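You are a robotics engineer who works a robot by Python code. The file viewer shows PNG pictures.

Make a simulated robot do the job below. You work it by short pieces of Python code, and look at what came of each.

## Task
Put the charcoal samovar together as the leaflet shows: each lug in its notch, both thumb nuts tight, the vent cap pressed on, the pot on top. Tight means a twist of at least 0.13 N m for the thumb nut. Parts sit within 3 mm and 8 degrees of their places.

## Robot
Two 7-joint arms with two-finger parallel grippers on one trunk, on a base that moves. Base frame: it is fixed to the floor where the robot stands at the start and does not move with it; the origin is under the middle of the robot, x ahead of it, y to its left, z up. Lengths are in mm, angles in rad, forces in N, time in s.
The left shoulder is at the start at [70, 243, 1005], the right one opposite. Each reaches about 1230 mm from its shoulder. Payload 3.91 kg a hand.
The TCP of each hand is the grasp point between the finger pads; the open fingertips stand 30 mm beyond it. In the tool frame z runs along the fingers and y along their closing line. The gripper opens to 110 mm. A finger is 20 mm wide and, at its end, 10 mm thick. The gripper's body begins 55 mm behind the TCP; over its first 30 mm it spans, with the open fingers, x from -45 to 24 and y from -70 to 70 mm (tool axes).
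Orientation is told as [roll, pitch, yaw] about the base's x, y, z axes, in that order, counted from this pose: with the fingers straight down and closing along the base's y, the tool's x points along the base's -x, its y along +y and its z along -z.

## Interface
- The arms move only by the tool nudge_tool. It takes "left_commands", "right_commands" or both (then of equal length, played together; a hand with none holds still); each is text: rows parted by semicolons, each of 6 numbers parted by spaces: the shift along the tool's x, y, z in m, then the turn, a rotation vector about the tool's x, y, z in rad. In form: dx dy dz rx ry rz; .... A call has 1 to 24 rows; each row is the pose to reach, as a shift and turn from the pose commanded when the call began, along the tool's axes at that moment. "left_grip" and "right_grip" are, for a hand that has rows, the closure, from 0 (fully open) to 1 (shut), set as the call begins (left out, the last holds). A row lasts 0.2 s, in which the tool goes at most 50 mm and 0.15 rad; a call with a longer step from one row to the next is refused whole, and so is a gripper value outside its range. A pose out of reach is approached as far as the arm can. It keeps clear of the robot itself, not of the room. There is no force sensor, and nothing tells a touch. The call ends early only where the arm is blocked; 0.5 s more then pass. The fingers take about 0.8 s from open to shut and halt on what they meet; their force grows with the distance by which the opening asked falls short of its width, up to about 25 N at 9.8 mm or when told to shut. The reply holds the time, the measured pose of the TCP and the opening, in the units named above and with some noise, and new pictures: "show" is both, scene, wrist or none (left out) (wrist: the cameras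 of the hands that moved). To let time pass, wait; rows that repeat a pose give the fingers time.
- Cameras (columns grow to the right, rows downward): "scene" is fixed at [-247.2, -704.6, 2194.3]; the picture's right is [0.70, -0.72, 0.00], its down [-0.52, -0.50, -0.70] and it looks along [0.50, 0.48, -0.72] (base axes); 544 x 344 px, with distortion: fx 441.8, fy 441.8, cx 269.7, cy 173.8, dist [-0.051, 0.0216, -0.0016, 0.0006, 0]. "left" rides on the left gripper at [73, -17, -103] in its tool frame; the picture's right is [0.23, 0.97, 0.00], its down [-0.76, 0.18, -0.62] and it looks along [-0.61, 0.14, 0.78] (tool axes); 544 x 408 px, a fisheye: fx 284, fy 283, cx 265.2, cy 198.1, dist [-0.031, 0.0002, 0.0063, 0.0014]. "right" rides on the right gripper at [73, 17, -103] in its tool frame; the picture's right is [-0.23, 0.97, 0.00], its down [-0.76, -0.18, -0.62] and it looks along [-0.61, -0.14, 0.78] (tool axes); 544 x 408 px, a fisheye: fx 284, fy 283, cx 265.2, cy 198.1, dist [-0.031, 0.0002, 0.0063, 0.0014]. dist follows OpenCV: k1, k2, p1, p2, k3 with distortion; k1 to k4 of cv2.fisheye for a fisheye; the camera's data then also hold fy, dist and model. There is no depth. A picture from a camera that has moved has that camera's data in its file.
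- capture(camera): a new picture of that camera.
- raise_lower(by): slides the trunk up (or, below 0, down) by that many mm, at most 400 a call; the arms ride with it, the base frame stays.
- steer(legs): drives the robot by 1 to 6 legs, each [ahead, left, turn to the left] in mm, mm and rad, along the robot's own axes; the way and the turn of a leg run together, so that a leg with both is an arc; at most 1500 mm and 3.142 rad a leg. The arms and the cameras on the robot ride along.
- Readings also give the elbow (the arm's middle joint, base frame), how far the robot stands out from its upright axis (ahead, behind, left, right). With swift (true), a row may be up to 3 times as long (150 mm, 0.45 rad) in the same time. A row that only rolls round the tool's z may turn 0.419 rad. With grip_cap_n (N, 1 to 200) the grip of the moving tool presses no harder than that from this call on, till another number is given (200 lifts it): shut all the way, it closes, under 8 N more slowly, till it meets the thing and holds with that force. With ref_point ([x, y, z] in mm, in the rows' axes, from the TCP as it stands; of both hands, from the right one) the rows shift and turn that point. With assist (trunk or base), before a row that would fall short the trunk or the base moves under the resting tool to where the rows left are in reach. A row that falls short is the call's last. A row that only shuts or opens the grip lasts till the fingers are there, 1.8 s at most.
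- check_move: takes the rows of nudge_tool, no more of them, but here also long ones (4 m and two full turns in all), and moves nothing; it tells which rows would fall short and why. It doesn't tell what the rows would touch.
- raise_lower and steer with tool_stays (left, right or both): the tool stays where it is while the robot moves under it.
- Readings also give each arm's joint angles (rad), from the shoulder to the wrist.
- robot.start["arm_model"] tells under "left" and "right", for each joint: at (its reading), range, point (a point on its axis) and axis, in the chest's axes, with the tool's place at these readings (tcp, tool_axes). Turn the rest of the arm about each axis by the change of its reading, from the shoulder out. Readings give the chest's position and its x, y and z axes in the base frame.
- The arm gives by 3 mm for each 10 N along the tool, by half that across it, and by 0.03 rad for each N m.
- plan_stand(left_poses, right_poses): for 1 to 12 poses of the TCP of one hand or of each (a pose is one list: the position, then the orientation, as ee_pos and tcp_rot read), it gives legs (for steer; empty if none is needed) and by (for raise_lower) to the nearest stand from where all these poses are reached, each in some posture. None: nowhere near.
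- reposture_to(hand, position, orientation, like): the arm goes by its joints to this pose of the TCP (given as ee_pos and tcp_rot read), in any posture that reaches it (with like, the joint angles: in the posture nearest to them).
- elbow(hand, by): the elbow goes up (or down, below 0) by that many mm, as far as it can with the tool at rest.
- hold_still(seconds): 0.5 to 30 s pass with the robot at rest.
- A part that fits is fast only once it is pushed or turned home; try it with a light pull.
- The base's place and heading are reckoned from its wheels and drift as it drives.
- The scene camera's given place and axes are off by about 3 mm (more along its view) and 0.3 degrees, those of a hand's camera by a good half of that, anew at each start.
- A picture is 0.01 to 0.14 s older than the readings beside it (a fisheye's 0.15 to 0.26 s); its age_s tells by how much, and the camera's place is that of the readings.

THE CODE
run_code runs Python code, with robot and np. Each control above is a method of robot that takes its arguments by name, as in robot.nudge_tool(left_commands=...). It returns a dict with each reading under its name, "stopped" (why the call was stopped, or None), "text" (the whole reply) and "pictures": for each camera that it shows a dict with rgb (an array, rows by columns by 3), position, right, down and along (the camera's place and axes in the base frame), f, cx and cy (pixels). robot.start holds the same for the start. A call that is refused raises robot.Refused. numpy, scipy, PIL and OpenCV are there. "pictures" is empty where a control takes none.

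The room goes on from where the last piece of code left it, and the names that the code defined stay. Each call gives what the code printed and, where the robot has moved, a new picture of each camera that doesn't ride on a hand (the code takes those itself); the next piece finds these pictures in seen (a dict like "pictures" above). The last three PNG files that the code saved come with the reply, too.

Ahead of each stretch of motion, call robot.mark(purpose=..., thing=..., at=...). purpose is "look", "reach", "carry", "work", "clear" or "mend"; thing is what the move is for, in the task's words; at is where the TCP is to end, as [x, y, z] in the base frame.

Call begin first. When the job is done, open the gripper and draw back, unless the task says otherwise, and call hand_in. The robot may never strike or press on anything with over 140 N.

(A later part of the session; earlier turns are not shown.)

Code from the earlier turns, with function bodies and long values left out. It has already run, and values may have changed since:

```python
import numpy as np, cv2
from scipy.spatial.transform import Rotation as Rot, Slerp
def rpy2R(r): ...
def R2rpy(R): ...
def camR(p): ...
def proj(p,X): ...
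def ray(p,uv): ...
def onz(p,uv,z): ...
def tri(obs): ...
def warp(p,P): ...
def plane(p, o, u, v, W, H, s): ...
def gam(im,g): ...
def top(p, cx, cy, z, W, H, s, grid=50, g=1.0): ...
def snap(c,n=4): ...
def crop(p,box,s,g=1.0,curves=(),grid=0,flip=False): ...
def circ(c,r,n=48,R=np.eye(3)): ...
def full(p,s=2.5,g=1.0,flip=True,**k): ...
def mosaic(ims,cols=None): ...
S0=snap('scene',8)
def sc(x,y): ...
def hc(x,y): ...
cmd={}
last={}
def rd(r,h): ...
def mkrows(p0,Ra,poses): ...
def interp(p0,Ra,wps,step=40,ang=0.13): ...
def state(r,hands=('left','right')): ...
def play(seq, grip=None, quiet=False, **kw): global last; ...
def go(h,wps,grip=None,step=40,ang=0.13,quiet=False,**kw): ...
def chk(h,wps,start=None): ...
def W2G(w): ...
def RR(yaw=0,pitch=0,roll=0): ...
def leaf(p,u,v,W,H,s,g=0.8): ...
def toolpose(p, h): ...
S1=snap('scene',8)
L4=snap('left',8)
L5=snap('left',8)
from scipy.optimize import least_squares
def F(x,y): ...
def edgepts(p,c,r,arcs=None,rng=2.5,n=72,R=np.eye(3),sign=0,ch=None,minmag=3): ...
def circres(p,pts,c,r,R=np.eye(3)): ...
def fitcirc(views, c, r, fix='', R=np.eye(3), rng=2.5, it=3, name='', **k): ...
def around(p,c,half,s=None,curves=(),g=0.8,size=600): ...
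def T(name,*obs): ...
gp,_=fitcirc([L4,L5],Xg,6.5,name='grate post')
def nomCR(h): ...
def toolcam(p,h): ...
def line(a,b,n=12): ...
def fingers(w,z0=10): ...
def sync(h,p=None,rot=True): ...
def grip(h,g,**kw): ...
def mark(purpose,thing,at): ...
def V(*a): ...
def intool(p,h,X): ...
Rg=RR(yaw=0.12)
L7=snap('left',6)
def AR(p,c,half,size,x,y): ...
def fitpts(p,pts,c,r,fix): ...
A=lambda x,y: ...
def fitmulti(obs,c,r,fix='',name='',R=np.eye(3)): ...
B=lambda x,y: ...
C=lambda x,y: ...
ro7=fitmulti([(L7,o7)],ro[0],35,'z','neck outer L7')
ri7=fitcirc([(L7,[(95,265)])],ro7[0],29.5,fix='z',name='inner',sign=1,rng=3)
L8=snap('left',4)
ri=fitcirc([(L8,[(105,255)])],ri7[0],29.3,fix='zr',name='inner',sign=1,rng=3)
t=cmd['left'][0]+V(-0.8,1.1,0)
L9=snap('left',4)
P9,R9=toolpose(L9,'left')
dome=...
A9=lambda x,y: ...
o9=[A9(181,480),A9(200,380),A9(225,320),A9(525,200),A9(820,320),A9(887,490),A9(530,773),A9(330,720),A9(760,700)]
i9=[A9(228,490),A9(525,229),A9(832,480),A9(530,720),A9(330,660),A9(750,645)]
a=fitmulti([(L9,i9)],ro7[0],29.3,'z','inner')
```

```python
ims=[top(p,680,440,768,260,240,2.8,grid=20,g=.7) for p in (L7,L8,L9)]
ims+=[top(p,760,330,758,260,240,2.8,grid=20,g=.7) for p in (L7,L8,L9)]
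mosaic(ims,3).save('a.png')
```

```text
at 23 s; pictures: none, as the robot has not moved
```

View /workdir/runs/start0/a.png

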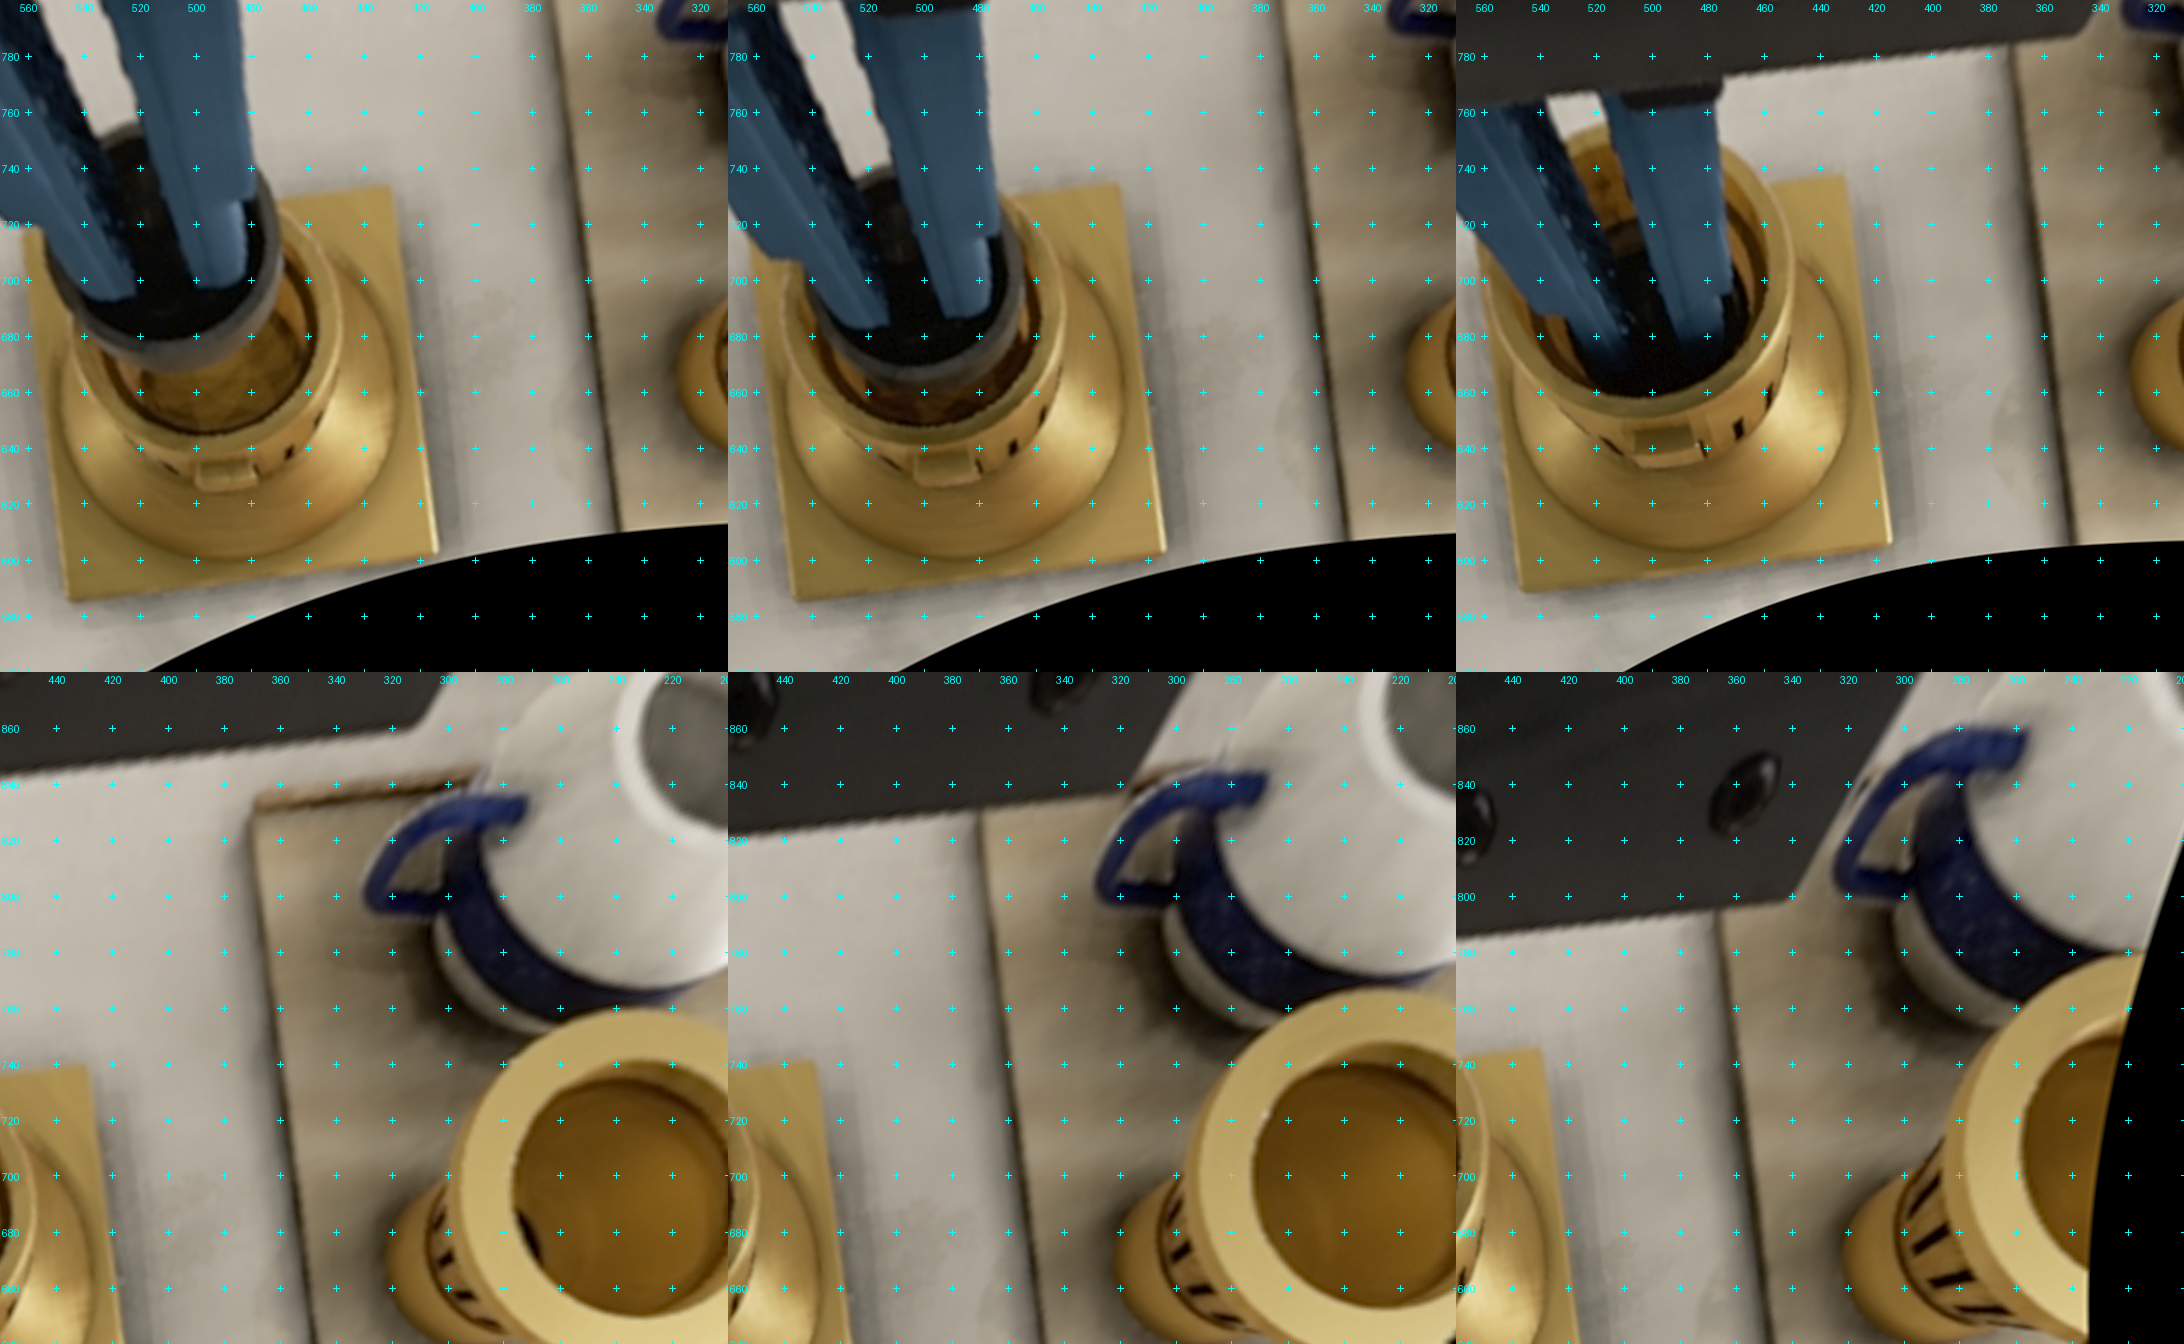

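```python
h4=r'''
def gray(p): return cv2.cvtColor(p['rgb'],cv2.COLOR_RGB2GRAY)
def track(pa,pb,uv,win=15,guess=None):
    a=cv2.GaussianBlur(gray(pa),(0,0),.7); b=cv2.GaussianBlur(gray(pb),(0,0),.7)
    u=np.float32(uv).reshape(-1,1,2)
    if guess is None: v,st,er=cv2.calcOpticalFlowPyrLK(a,b,u,None,winSize=(win,win),maxLevel=2)
    else: v,st,er=cv2.calcOpticalFlowPyrLK(a,b,u,np.float32(guess).reshape(-1,1,2).copy(),winSize=(win,win),maxLevel=1,flags=cv2.OPTFLOW_USE_INITIAL_FLOW)
    return v.reshape(-1,2).astype(float),st.ravel()>0
def relmove(pa,pb,X,win=15):
    # X: world points (as seen in pa) with texture; gives the camera's real shift
    X=np.asarray(X,float); uv=proj(pa,X); v,ok=track(pa,pb,uv,win,proj(pb,X))
    def f(t):
        q=dict(pb); q['position']=pa['position']+t; return (proj(q,X[ok])-v[ok]).ravel()
    s=least_squares(f,np.zeros(3),loss='soft_l1',f_scale=.3)
    print('real shift',np.round(s.x,2),'res',np.round(np.median(np.abs(s.fun)),2),ok.sum(),'read shift',np.round(pb['position']-pa['position'],1)); return s.x
'''
open('h4.py','w').write(h4); exec(h4)
Xs=[[606.5,414.5,768],[589,547,768],[737,431.5,768],onz(L9,A9(635,860),812),onz(L9,A9(740,810),812),onz(L9,A9(300,790),812),onz(L9,A9(520,862),823)]
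t=cmd['left'][0].copy()
go('left',[([t[0],t[1],837],None,2.5)])
L10=snap('left',4)
relmove(L9,L10,Xs)
mosaic([around(p,toolpose(p,'left')[0]-[0,0,20],80,size=700,g=.5) for p in (L9,L10)]).save('a.png')
```

```text
left pos [658.1 488.6 840.9] rpy [ 0.003 -0.004  0.119] w 10.5 | dev [-1.5  0.1  3.9] [ 0.003 -0.004 -0.001] | q [ 0.99  1.28 -1.27  1.92  1.32 -1.38  0.76] elb [ 236.  747. 1137.]
t 23.3 chest [10.8, 1.6, 1232.1] stopped None
real shift [ 0.18 -0.12 -4.4 ] res 0.09 7 read shift [-0.2  0.5 -4.4]
at 23 s; pictures: scene, a.png
```

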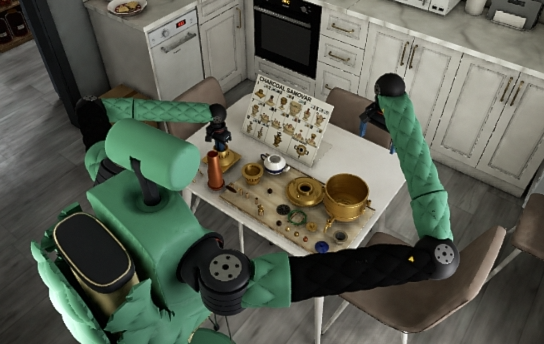

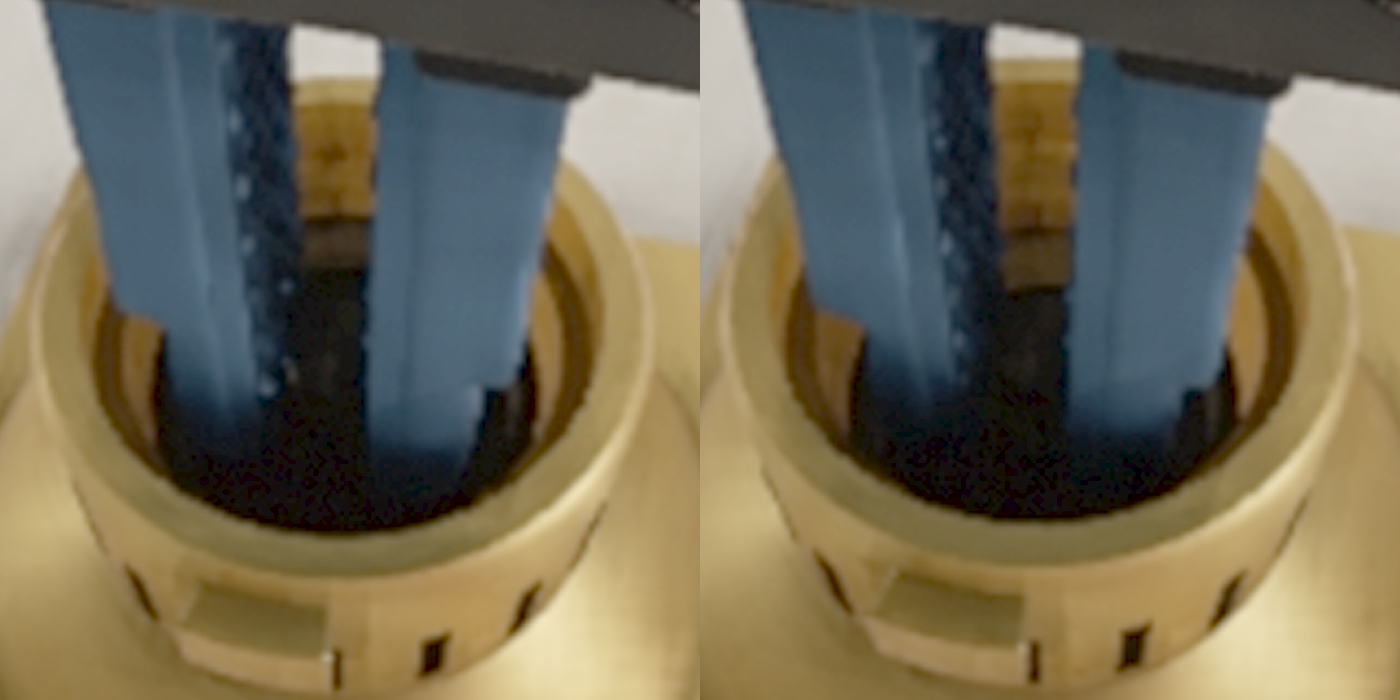

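```python
go('left',[([t[0],t[1],834],None,3)])
L11=snap('left',4)
relmove(L9,L11,Xs)
mosaic([around(p,toolpose(p,'left')[0]-[0,0,20],80,size=700,g=.45) for p in (L10,L11)]).save('a.png')
```

```text
left pos [658.2 488.6 840.5] rpy [ 0.003 -0.006  0.119] w 10.5 | dev [-1.4  0.1  6.5] [ 0.004 -0.006 -0.001] | q [ 0.99  1.27 -1.27  1.92  1.31 -1.38  0.76] elb [ 235.  747. 1137.]
t 23.7 chest [11.4, 2.0, 1233.1] stopped None
real shift [-0.03  0.27 -5.4 ] res 0.27 7 read shift [-1.3  1.3 -6.2]
at 24 s; pictures: scene, a.png
```

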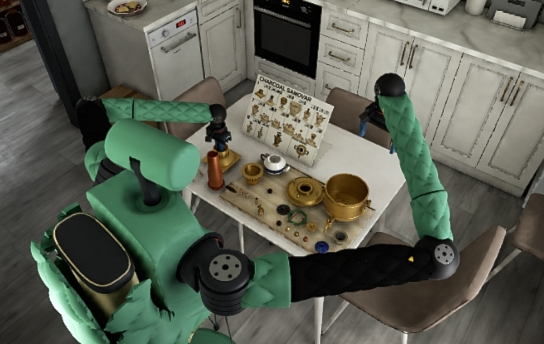

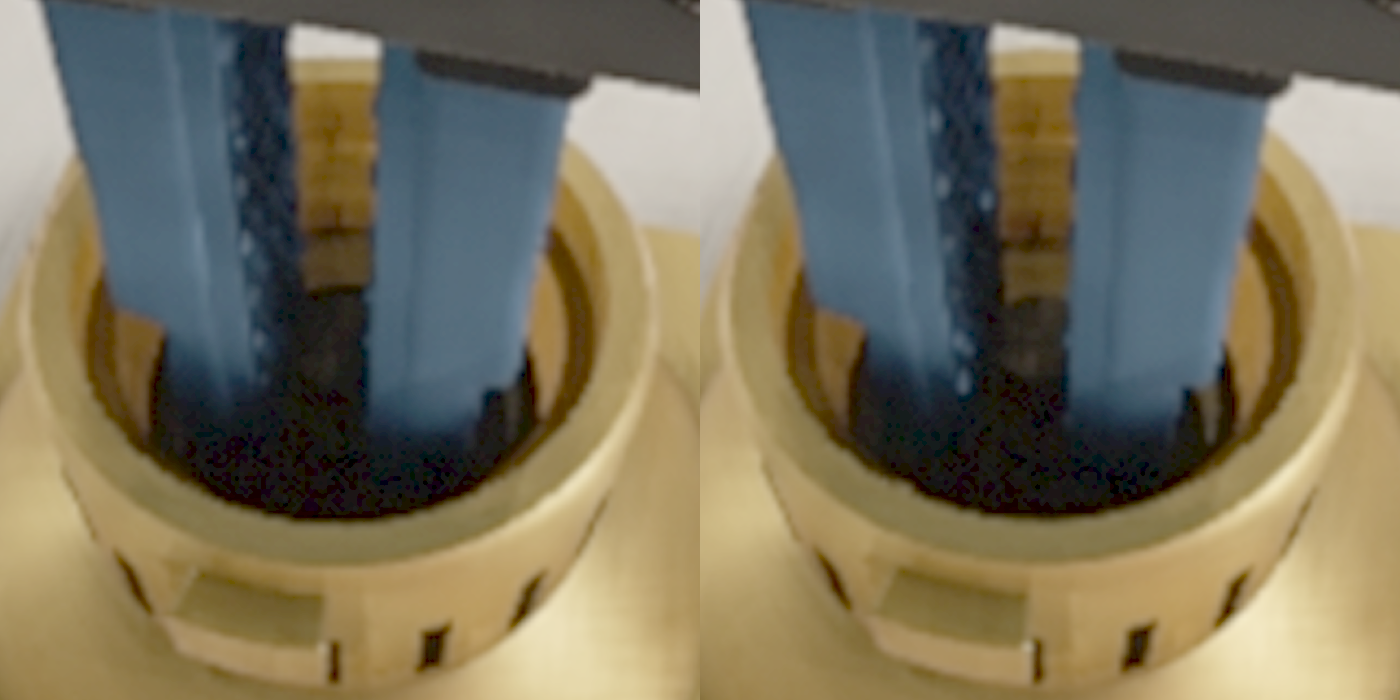

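```python
mark('clear','ash pan',[t[0],t[1],915])
play({'left':[(V(t[0],t[1],838),Rg)]*3},{'left':W2G(19)},quiet=True)
go('left',[([t[0],t[1],870],None,16),([t[0]-4,t[1]-12,915],None,25)])
L12=snap('left',6); S2=snap('scene',8)
around(L12,[662,489,815],80,size=900,g=.55,curves=[circ(*ro7)]).save('a.png')
mosaic([around(p,[660,488,790],25,size=600) for p in (S0,S2)]).save('b.png')
uv=proj(S0,[[606,414,768],[735,430,768],[660,488,831]]); print(track(S0,S2,uv,9)[0]-uv)
```

```text
left pos [654.5 474.6 915.5] rpy [ 0.003 -0.006  0.119] w 18.7 | dev [-1.1 -1.9  0.5] [ 0.004 -0.006 -0.001] | q [ 1.05  1.3  -1.2   1.99  1.38 -1.49  0.79] elb [ 234.  753. 1154.]
t 25.6 chest [10.0, 1.6, 1231.6] stopped None
[[ 0.47867108 -0.34492795]
 [ 0.31815251 -0.17607241]
 [-0.82553871 -0.21881074]]
at 26 s; pictures: scene, a.png, b.png
```

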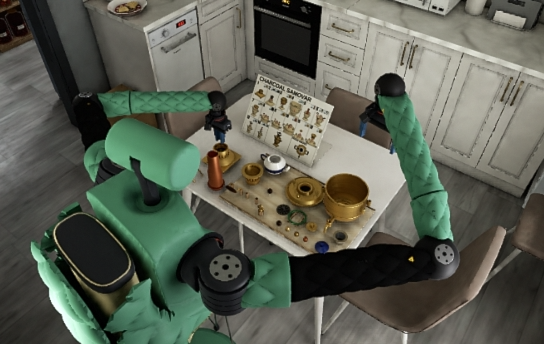

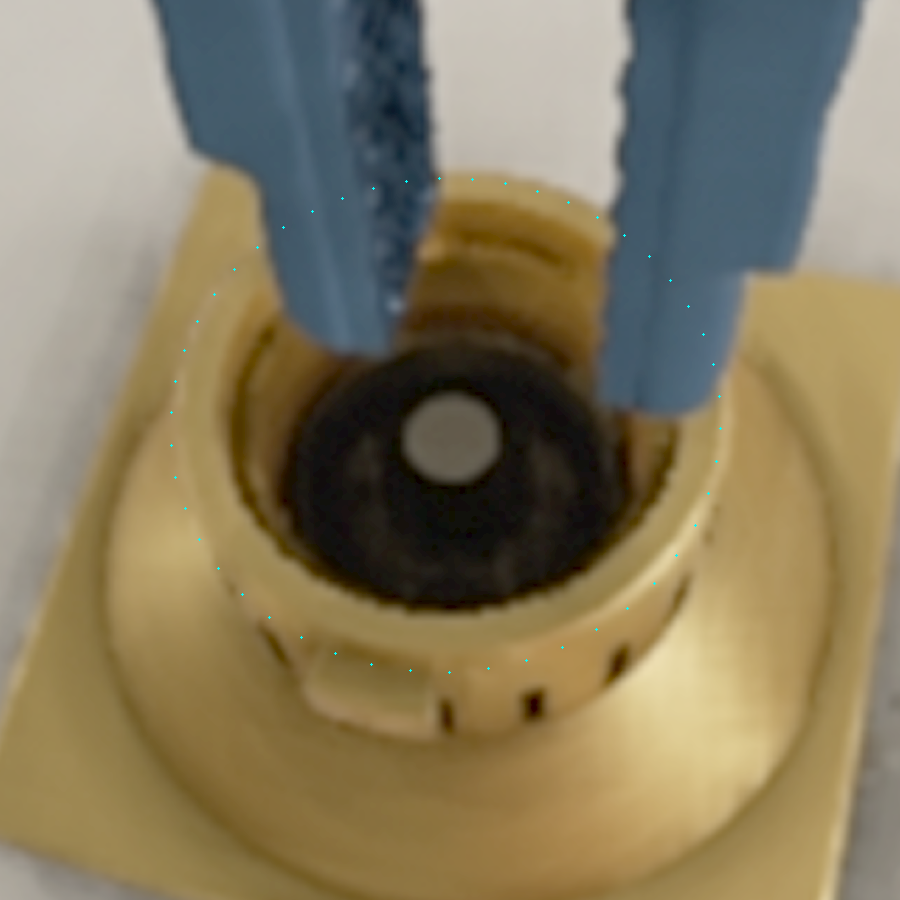

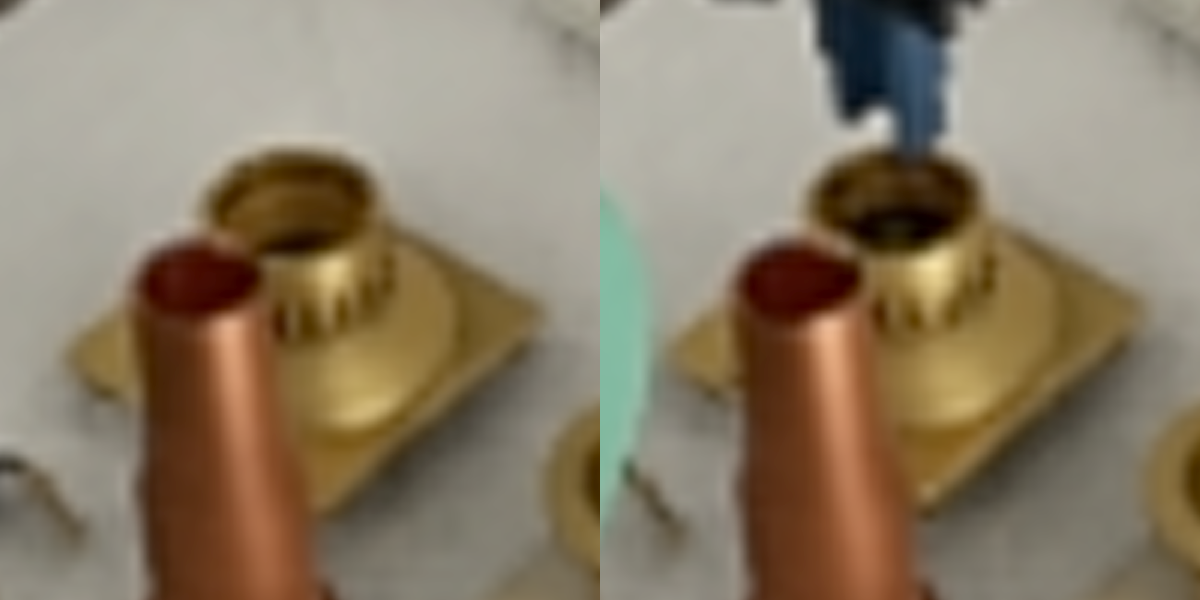

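```python
h5=r'''
AM=robot.start['arm_model']
def fk(h,q,chest,axes=np.eye(3)):
    m=AM[h]; pts=[np.array(p,float) for p in m['point']]+[np.array(m['tcp'],float)]; ax=[np.array(a,float) for a in m['axis']]; Rt=np.array(m['tool_axes']).T
    for i in range(7):
        R=Rot.from_rotvec(ax[i]/np.linalg.norm(ax[i])*(q[i]-m['at'][i])).as_matrix()
        for j in range(i+1,8): pts[j]=pts[i]+R@(pts[j]-pts[i])
        for j in range(i+1,7): ax[j]=R@ax[j]
        Rt=R@Rt
    A=np.array(axes,float).T
    return np.array(pts)@A.T+chest, A@Rt
def segd(a,b,X):
    t=np.clip((X-a)@(b-a)/((b-a)@(b-a)),0,1); return np.linalg.norm(a+t*(b-a)-X)
'''
open('h5.py','w').write(h5); exec(h5)
ct=T('chimney top',(L4,F(356,748)),(S1,sc(314,470)))
ch=fitcirc([L4,S1],ct,22,name='chimney top',rng=2)
P,_=fk('left',[0.99,0.77,-1.36,2.06,1.1,-1.57,1.36],V(12.7,-1,1233.6),last['chest axes']); print(np.round(P))
print(segd(P[3],P[4],ch[0]),segd(P[4],P[5],ch[0]))
post=fitcirc([L12],[662,489,823],6,fix='r',name='pan post',sign=-1)
B=lambda x,y:AR(L12,[662,489,815],80,900,x,y)
o12=[B(178,420),B(215,280),B(470,171),B(590,205),B(728,420),B(450,657),B(270,590),B(650,580)]
for r_ in (34,35,36): fitmulti([(L12,o12)],ro7[0],r_,'r','outer')
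print([np.round(onz(L12,B(*u),768),1) for u in [(215,168)]])
mosaic([around(L4,ch[0],60,curves=[circ(*ch)]),around(S1,ch[0],20,curves=[circ(*ch)])]).save('a.png')
```

```text
chimney top [539.3 381.9 950.6] [(2.1, -0.0), (0.3, 0.2)]
chimney top c [538.9 381.7 950.9] r 21.7 n [57, 68] res 0.39
[[  73.  153. 1234.]
 [  73.  240. 1234.]
 [ 170.  353. 1171.]
 [ 423.  590. 1014.]
 [ 506.  450. 1000.]
 [ 615.  128. 1003.]
 [ 616.  128.  948.]
 [ 619.  127.  813.]]
89.97821863703261 50.49454158701996
pan post c [659.9 487.4 825. ] r 6.0 n [72] res 0.09
outer [659.8 486.9 838.4  34. ] [-0.2 -1.5  0.3  0.7 -0.5  0.1  1.  -0.2]
outer [662.  488.  833.1  35. ] [-0.2 -1.5  0.3  0.7 -0.5  0.1  1.  -0.2]
outer [664.2 489.1 827.8  36. ] [-0.2 -1.5  0.3  0.7 -0.5  0.1  1.  -0.2]
[array([717.9, 561.5, 768. ])]
at 26 s; pictures: a.png
```

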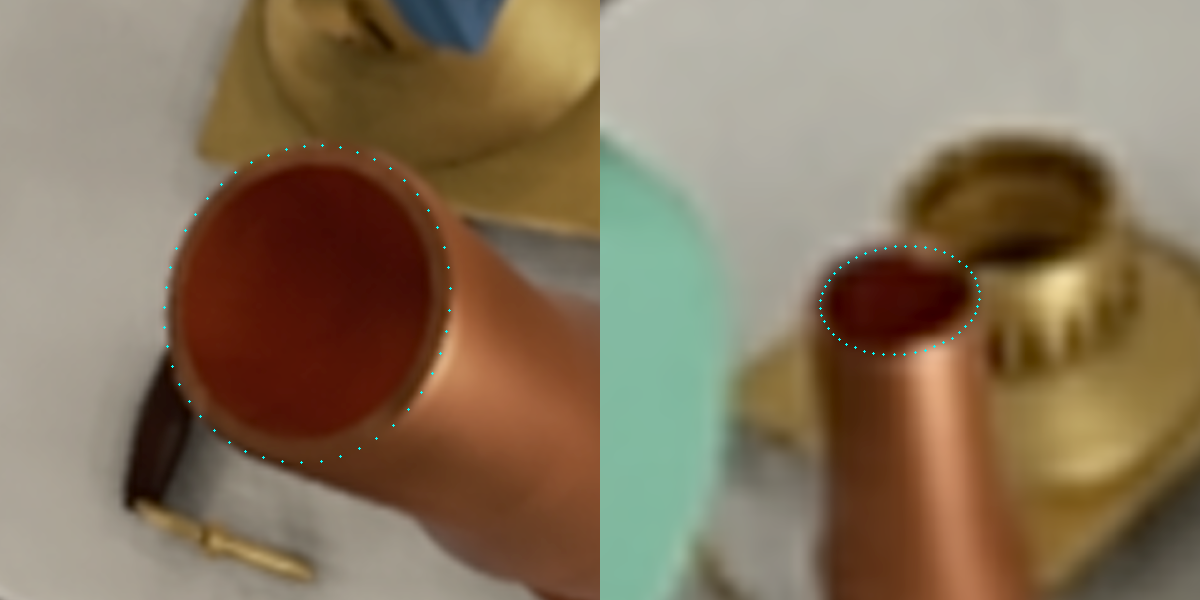

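```python
mark('reach','grate',[638,75,850])
r=robot.raise_lower(by=130,tool_stays='both'); last=r
print(r['stopped']); 
cmd['right']=(V(772.5,-208.7,1255),RR())
state(r)
```

```text
None
left pos [654.4 475.4 915.2] rpy [ 0.003 -0.004  0.119] w 18.7 | dev [-1.2 -1.1  0.2] [ 0.003 -0.004 -0.001] | q [ 0.93  1.24 -1.3   1.9   1.26 -1.31  0.79] elb [ 243.  739. 1249.]
right pos [ 771.2 -209.1 1253.9] rpy [-0.003  0.002 -0.001] w 110.0 | dev [-1.3 -0.4 -1.1] [-0.003  0.002 -0.001] | q [ 1.38  0.77 -1.16  1.82 -1.64  1.87 -2.13] elb [ 475. -596. 1302.]
t 28.2 chest [12.5, 1.8, 1364.7] stopped None
at 28 s; pictures: scene
```

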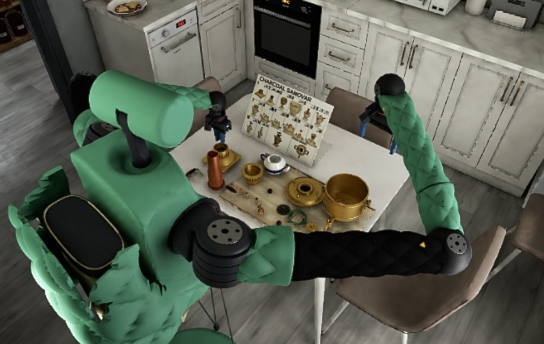

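```python
def go2(wl,wr,grip=None,step=40,**kw):
    a=interp(*cmd['left'],wl,step); b=interp(*cmd['right'],wr,step)
    return play({'left':a,'right':b},grip,**kw)
def clear(h,X,r=None):
    r=r or last; P,_=fk(h,r[h+'_joint angles'],np.array(r['chest position']),r['chest axes'])
    return [round(segd(P[i],P[i+1],np.asarray(X,float))) for i in (2,3,4)]
go2([([648,260,915],Rg,45),([638.5,75,850],Rg,40)],[([745,-215,1050],Rg,20)],grip={'left':W2G(32),'right':W2G(44)})
print(clear('left',ch[0]))
L13=snap('left',4); R2=snap('right',6)
a=fitcirc([L13],gp,6,fix='z',name='grate post',sign=-1); a=fitcirc([L13,L5,L4],gp,6,name='grate post',sign=-1)
print(toolpose(L13,'left')[0])
full(L13,g=.7).save('a.png'); full(R2,g=.7).save('b.png')
```

```text
left pos [637.8  74.  849.7] rpy [ 0.003 -0.004  0.119] w 31.8 | dev [-0.7 -1.  -0.3] [ 0.003 -0.004 -0.001] | q [ 0.92  0.64 -1.41  1.9   1.   -1.52  1.36] elb [ 438.  533. 1091.]
right pos [ 744.9 -215.6 1051.9] rpy [0.001 0.004 0.119] w 43.7 | dev [-0.1 -0.6  1.9] [ 0.001  0.004 -0.001] | q [ 1.21  0.83 -1.32  1.88 -1.81  1.62 -2.25] elb [ 435. -619. 1234.]
t 31.5 chest [12.9, -1.6, 1363.6] stopped None
[229, 116, 114]
grate post c [638.8  73.5 776.4] r 6.0 n [72] res 0.10
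grate post c [640.1  74.1 773.1] r 6.1 n [72, 72, 72] res 0.39
[639.93306582  72.77269032 849.8538397 ]
at 32 s; pictures: scene, a.png, b.png
```

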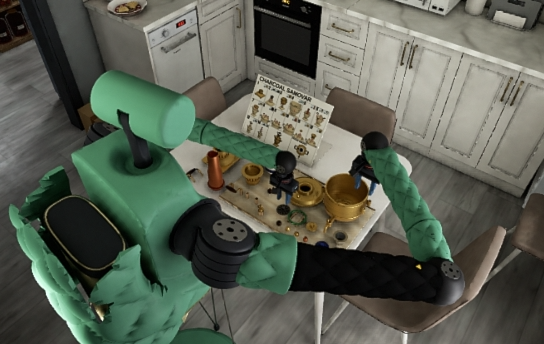

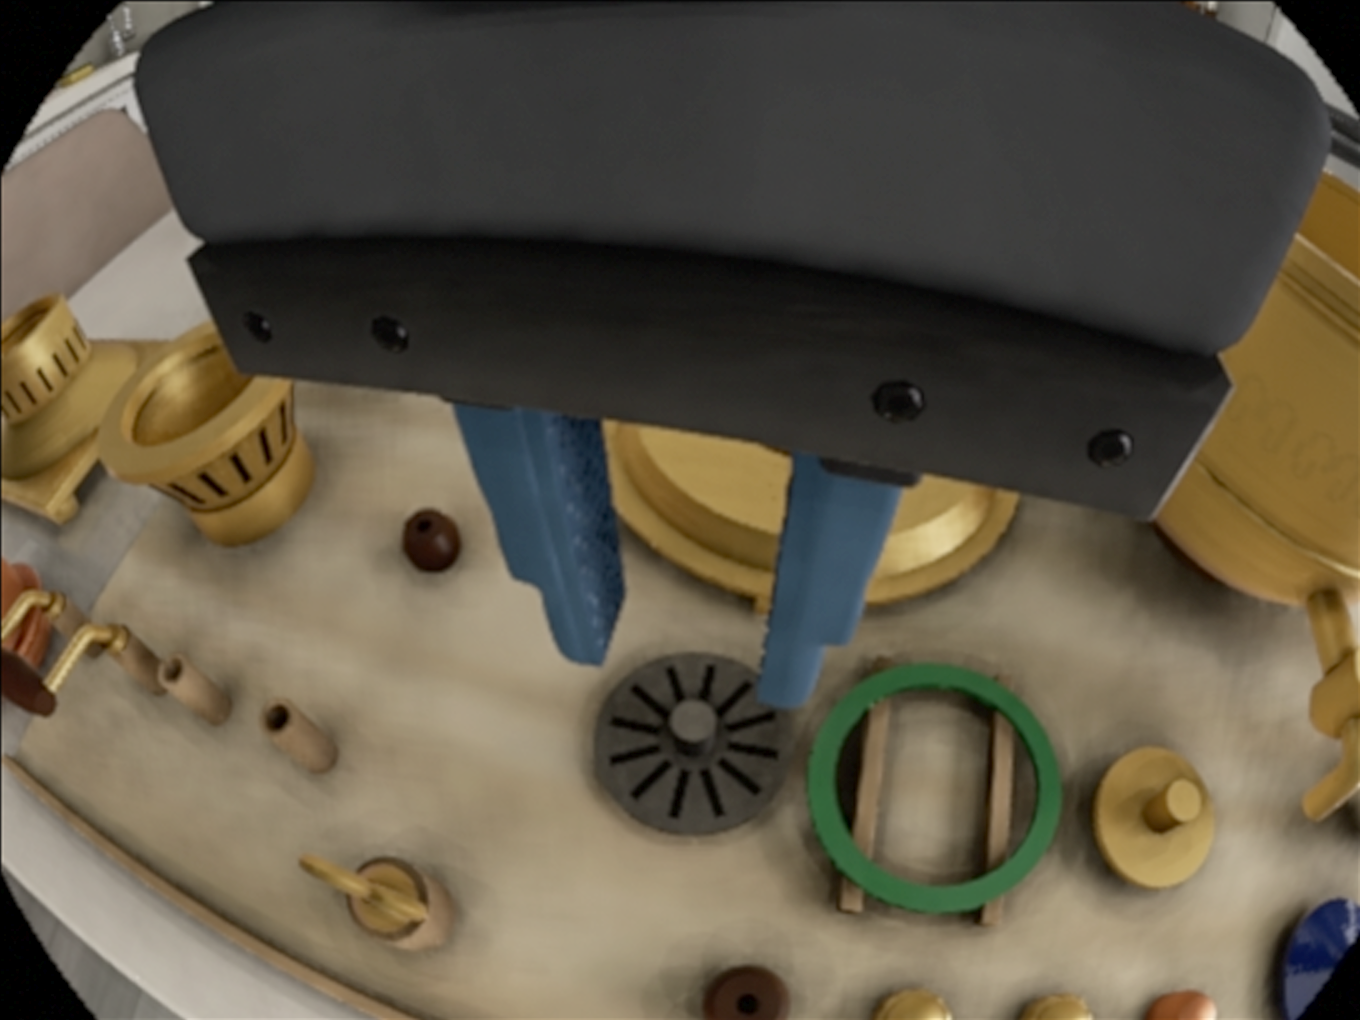

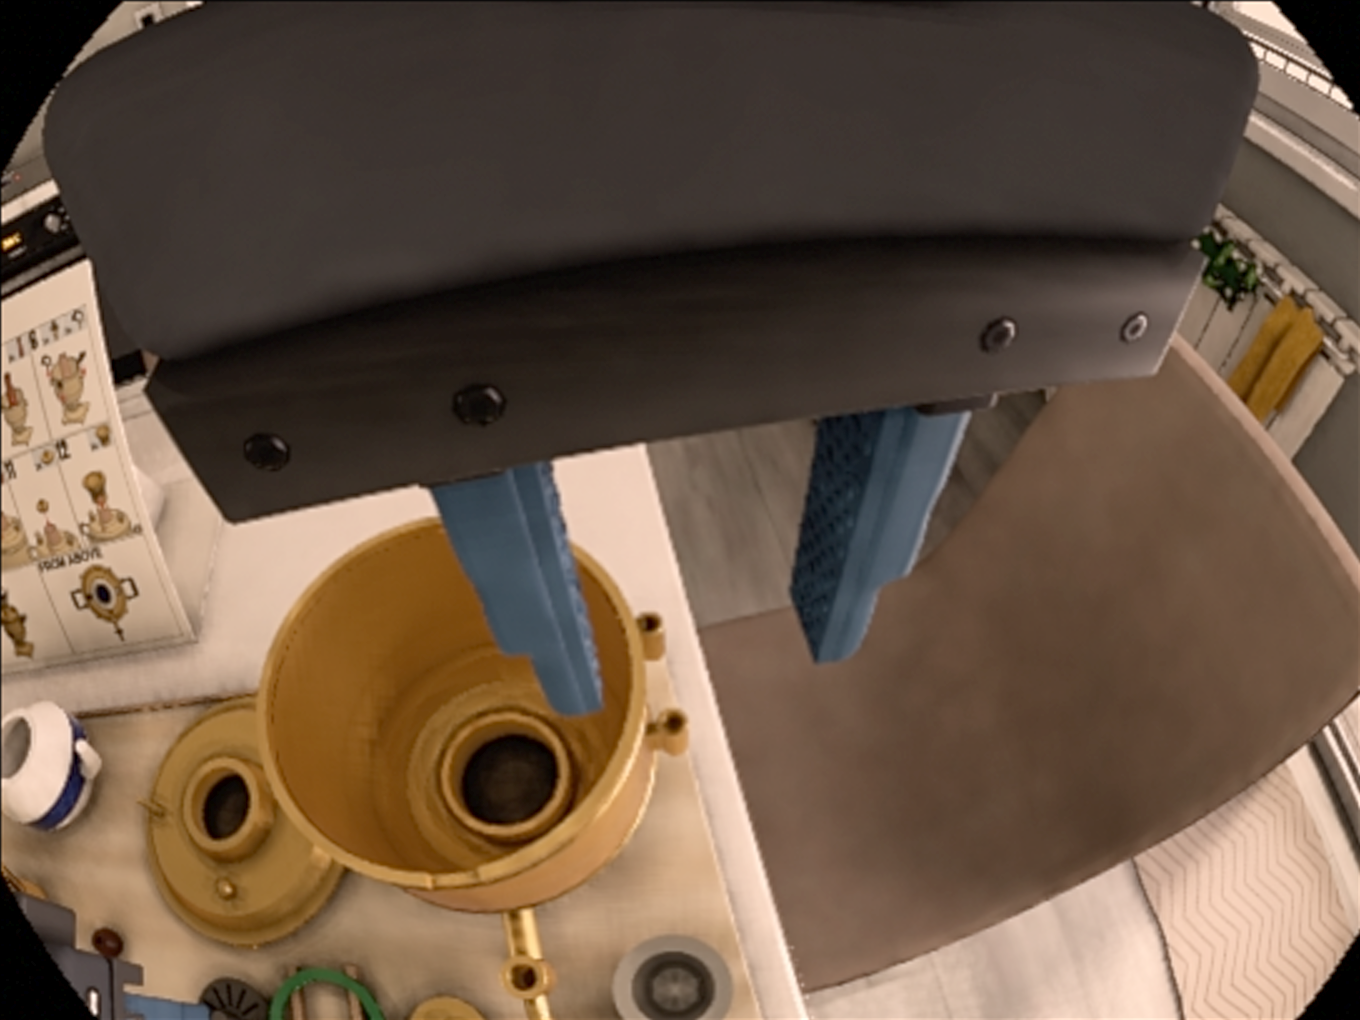

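```python
t=cmd['left'][0]+V(-1,0,0)
mark('reach','grate',[t[0],t[1],795])
go('left',[([t[0],t[1],810],None,22),([t[0],t[1],795],None,8)],quiet=True)
grip('left',1)
L14=snap('left',4); P14,R14=toolpose(L14,'left')
print(clear('left',ch[0]))
mark('carry','grate',[661,488,880])
go('left',[([t[0],t[1],840],Rg,25),([648,200,910],Rg,48),([660,430,905],Rg,48),([661,488,885],Rg,25)])
L15=snap('left',6); P15,R15=toolpose(L15,'left'); print(P14,P15)
mosaic([around(L14,P14-[0,0,35],80,size=740,g=.6),around(L15,P15-[0,0,45],80,size=740,g=.6)]).save('a.png')
```

```text
left pos [636.5  74.  796.2] rpy [ 0.001 -0.004  0.119] w 10.8 | dev [-1.  -1.   1.2] [ 0.001 -0.004 -0.001] | q [ 0.87  0.62 -1.43  1.84  0.94 -1.45  1.34] elb [ 427.  524. 1070.]
t 33.5 chest [12.9, -1.8, 1363.6] stopped None
[216, 85, 82]
left pos [658.6 485.4 885.4] rpy [ 0.    -0.002  0.118] w 0.0 | dev [-2.4 -2.6  0.4] [ 0.    -0.002 -0.002] | q [ 0.88  1.22 -1.28  1.84  1.24 -1.28  0.76] elb [ 246.  738. 1237.]
t 37.2 chest [11.2, 1.5, 1365.3] stopped None
[638.34862546  71.44042093 795.74269989] [660.79242136 484.3935266  886.49922612]
at 37 s; pictures: scene, a.png
```

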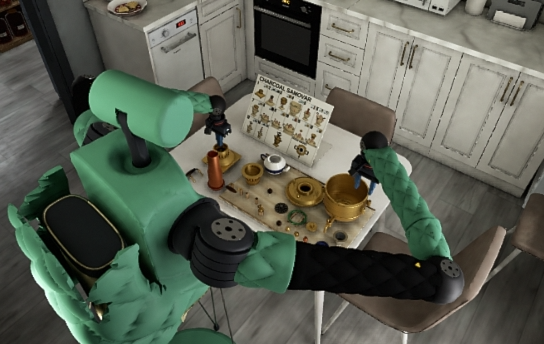

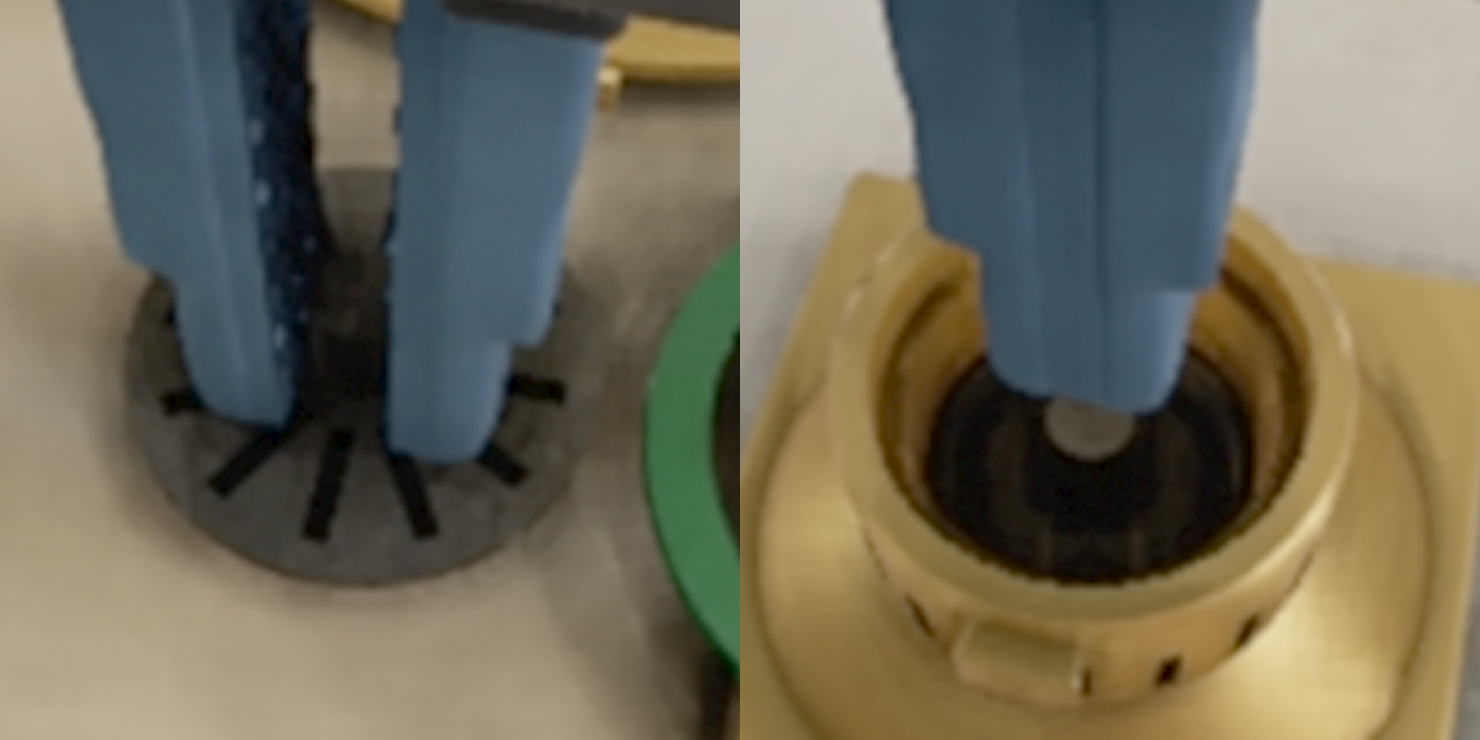

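```python
S3=snap('scene',8); R3=snap('right',6)
mosaic([around(S2,[650,150,770],45,size=740),around(S3,[650,150,770],45,size=740),around(R2,[650,100,770],50,size=740),around(R3,[650,100,770],50,size=740)],2).save('a.png')
a=fitcirc([(L14,[(100,260)])],[638.8,73.5,761],28,fix='z',name='disc',rng=3)
a=fitcirc([L13],[638.8,73.5,761],28,fix='z',name='disc',rng=2)
full(L14,g=.6).save('b.png')
```

```text
disc c [639.   72.5 761. ] r 28.9 n [32] res 0.15
disc c [639.2  73.7 761. ] r 29.1 n [61] res 0.22
at 37 s; pictures: a.png, b.png
```

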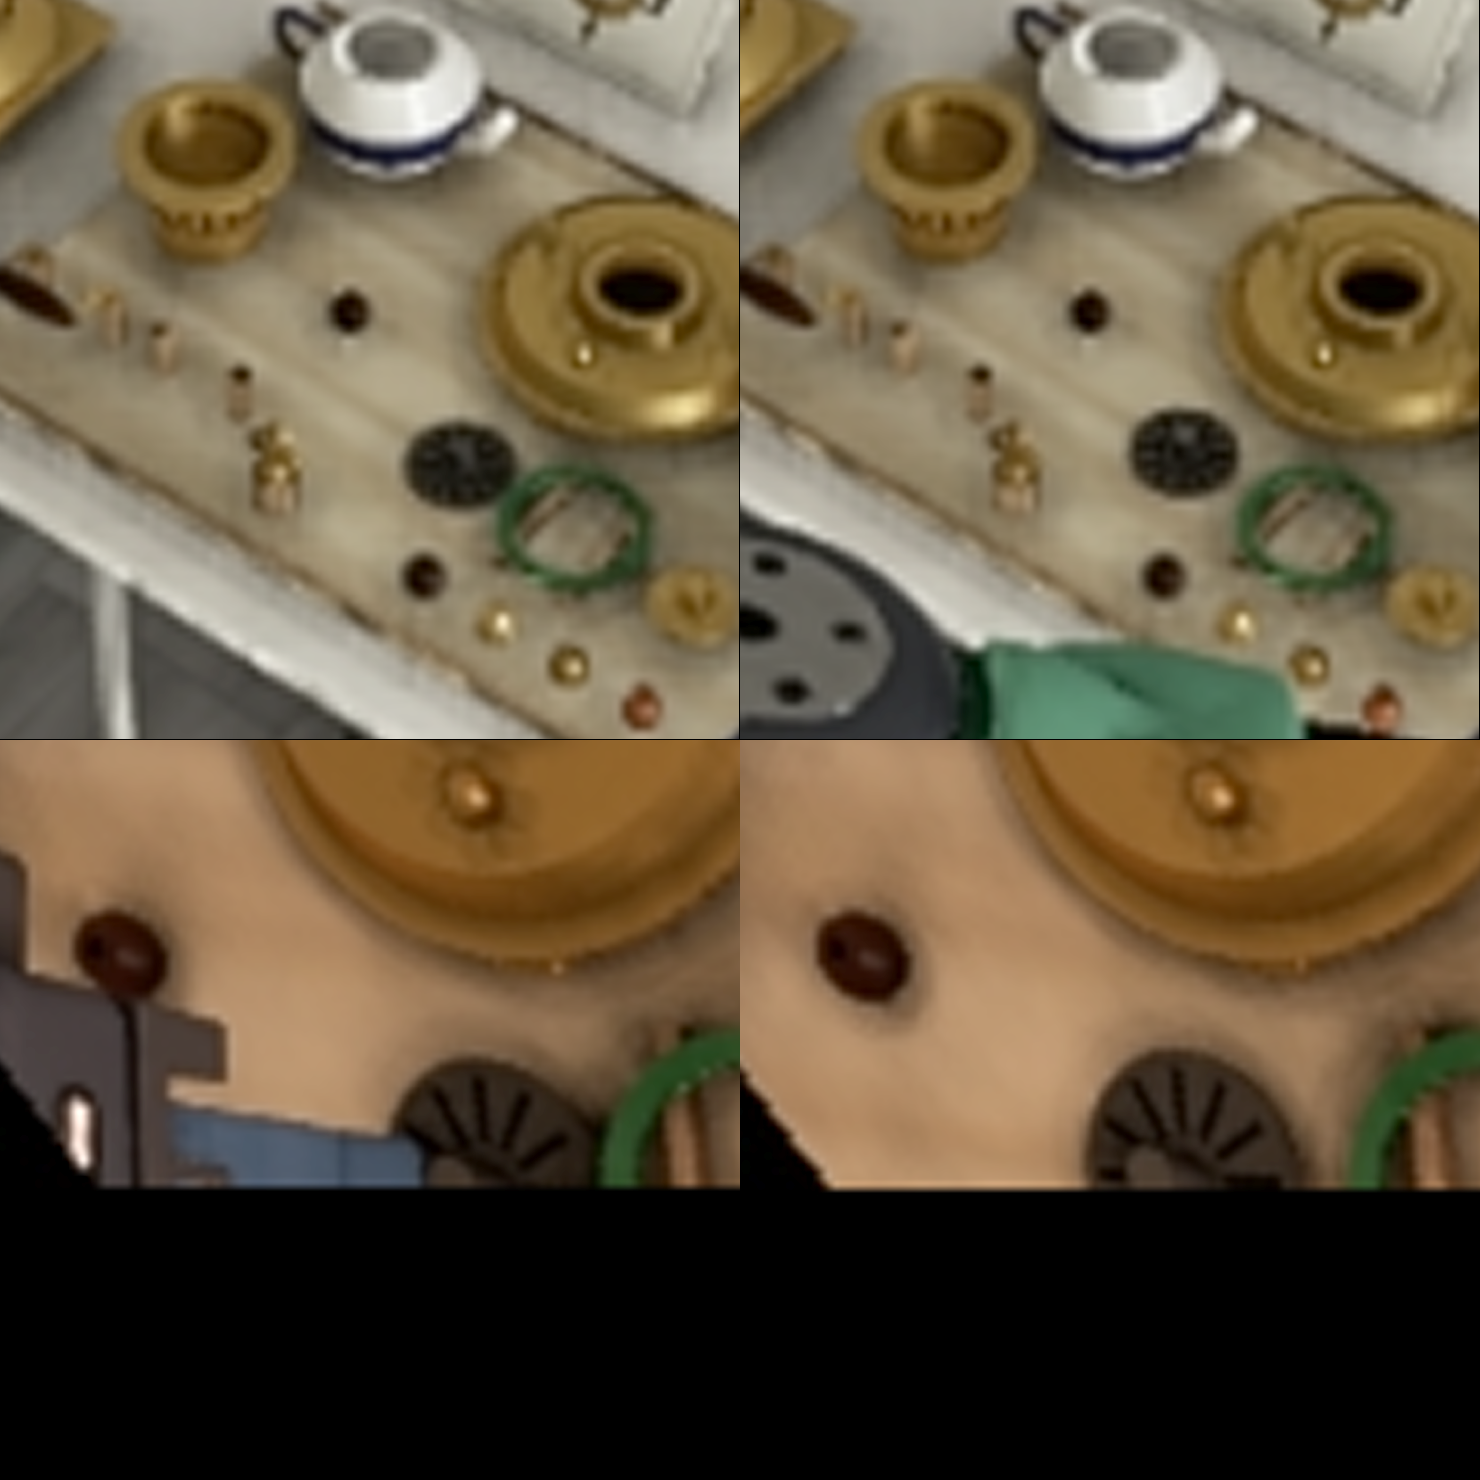

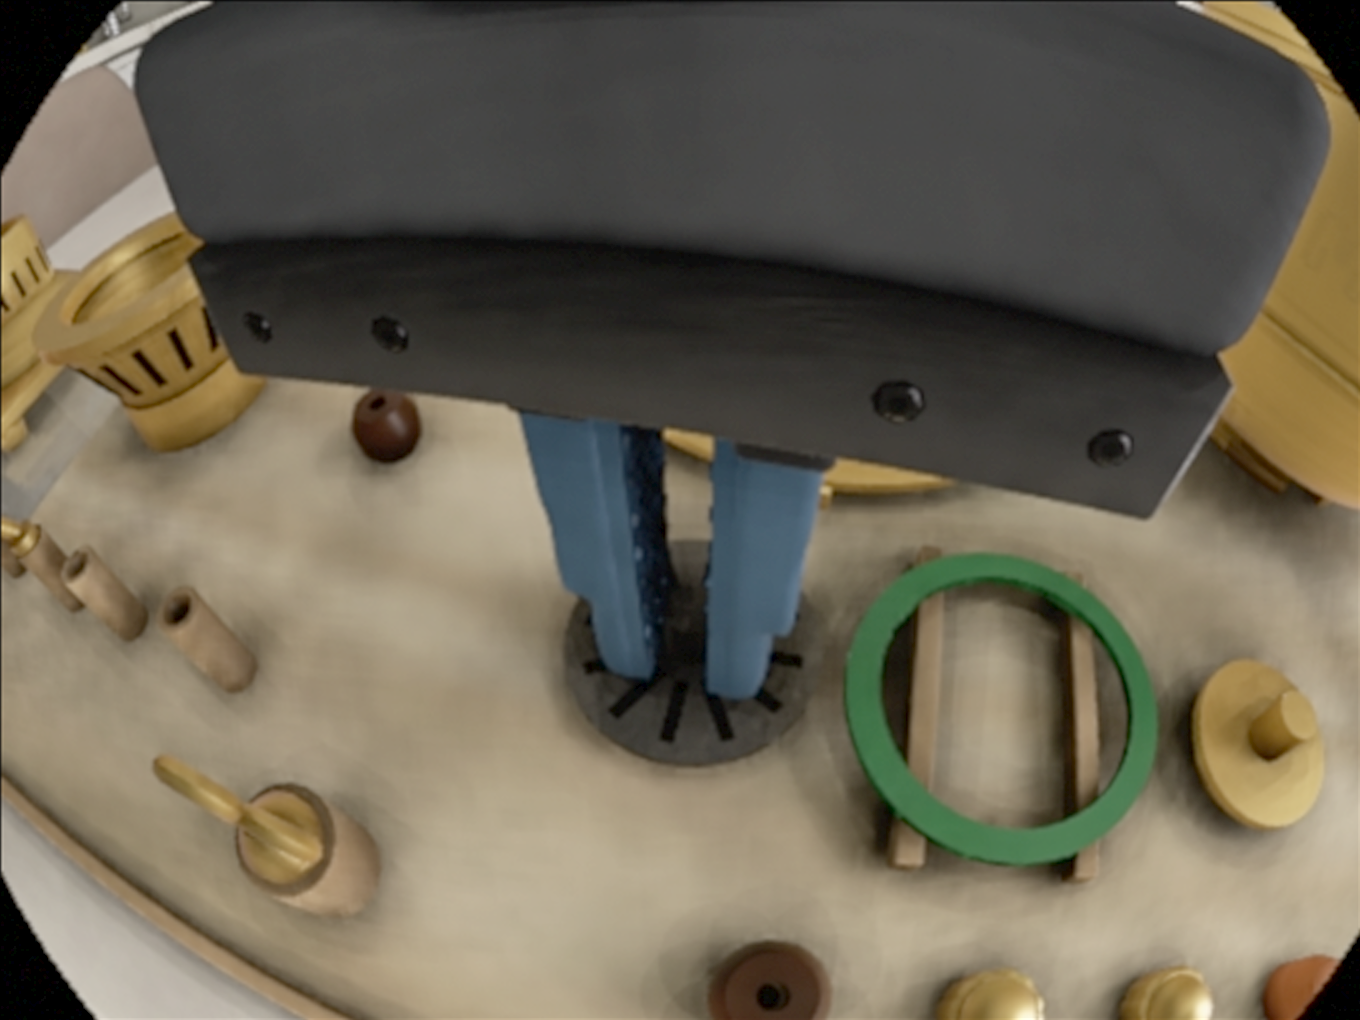

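```python
mark('mend','grate',[640,88,835])
go('left',[([660,430,905],Rg,30),([648,220,905],Rg,48),([640,88,835],Rg,38)],grip=W2G(32))
L16=snap('left',6); P16,R16=toolpose(L16,'left'); print(P16,clear('left',ch[0]))
around(L16,[640,88,765],70,size=900,g=.6,curves=[circ([640,87,776.4],6),circ([640,87,761],29)]).save('a.png')
```

```text
left pos [638.4  87.8 836.4] rpy [ 0.    -0.002  0.118] w 32.1 | dev [-1.6 -0.2  1.4] [ 0.    -0.002 -0.002] | q [ 0.91  0.66 -1.41  1.9   0.99 -1.49  1.34] elb [ 428.  545. 1091.]
t 40.8 chest [11.8, -0.9, 1364.4] stopped None
[640.62533472  86.44536791 837.33417866] [240, 115, 109]
at 41 s; pictures: scene, a.png
```

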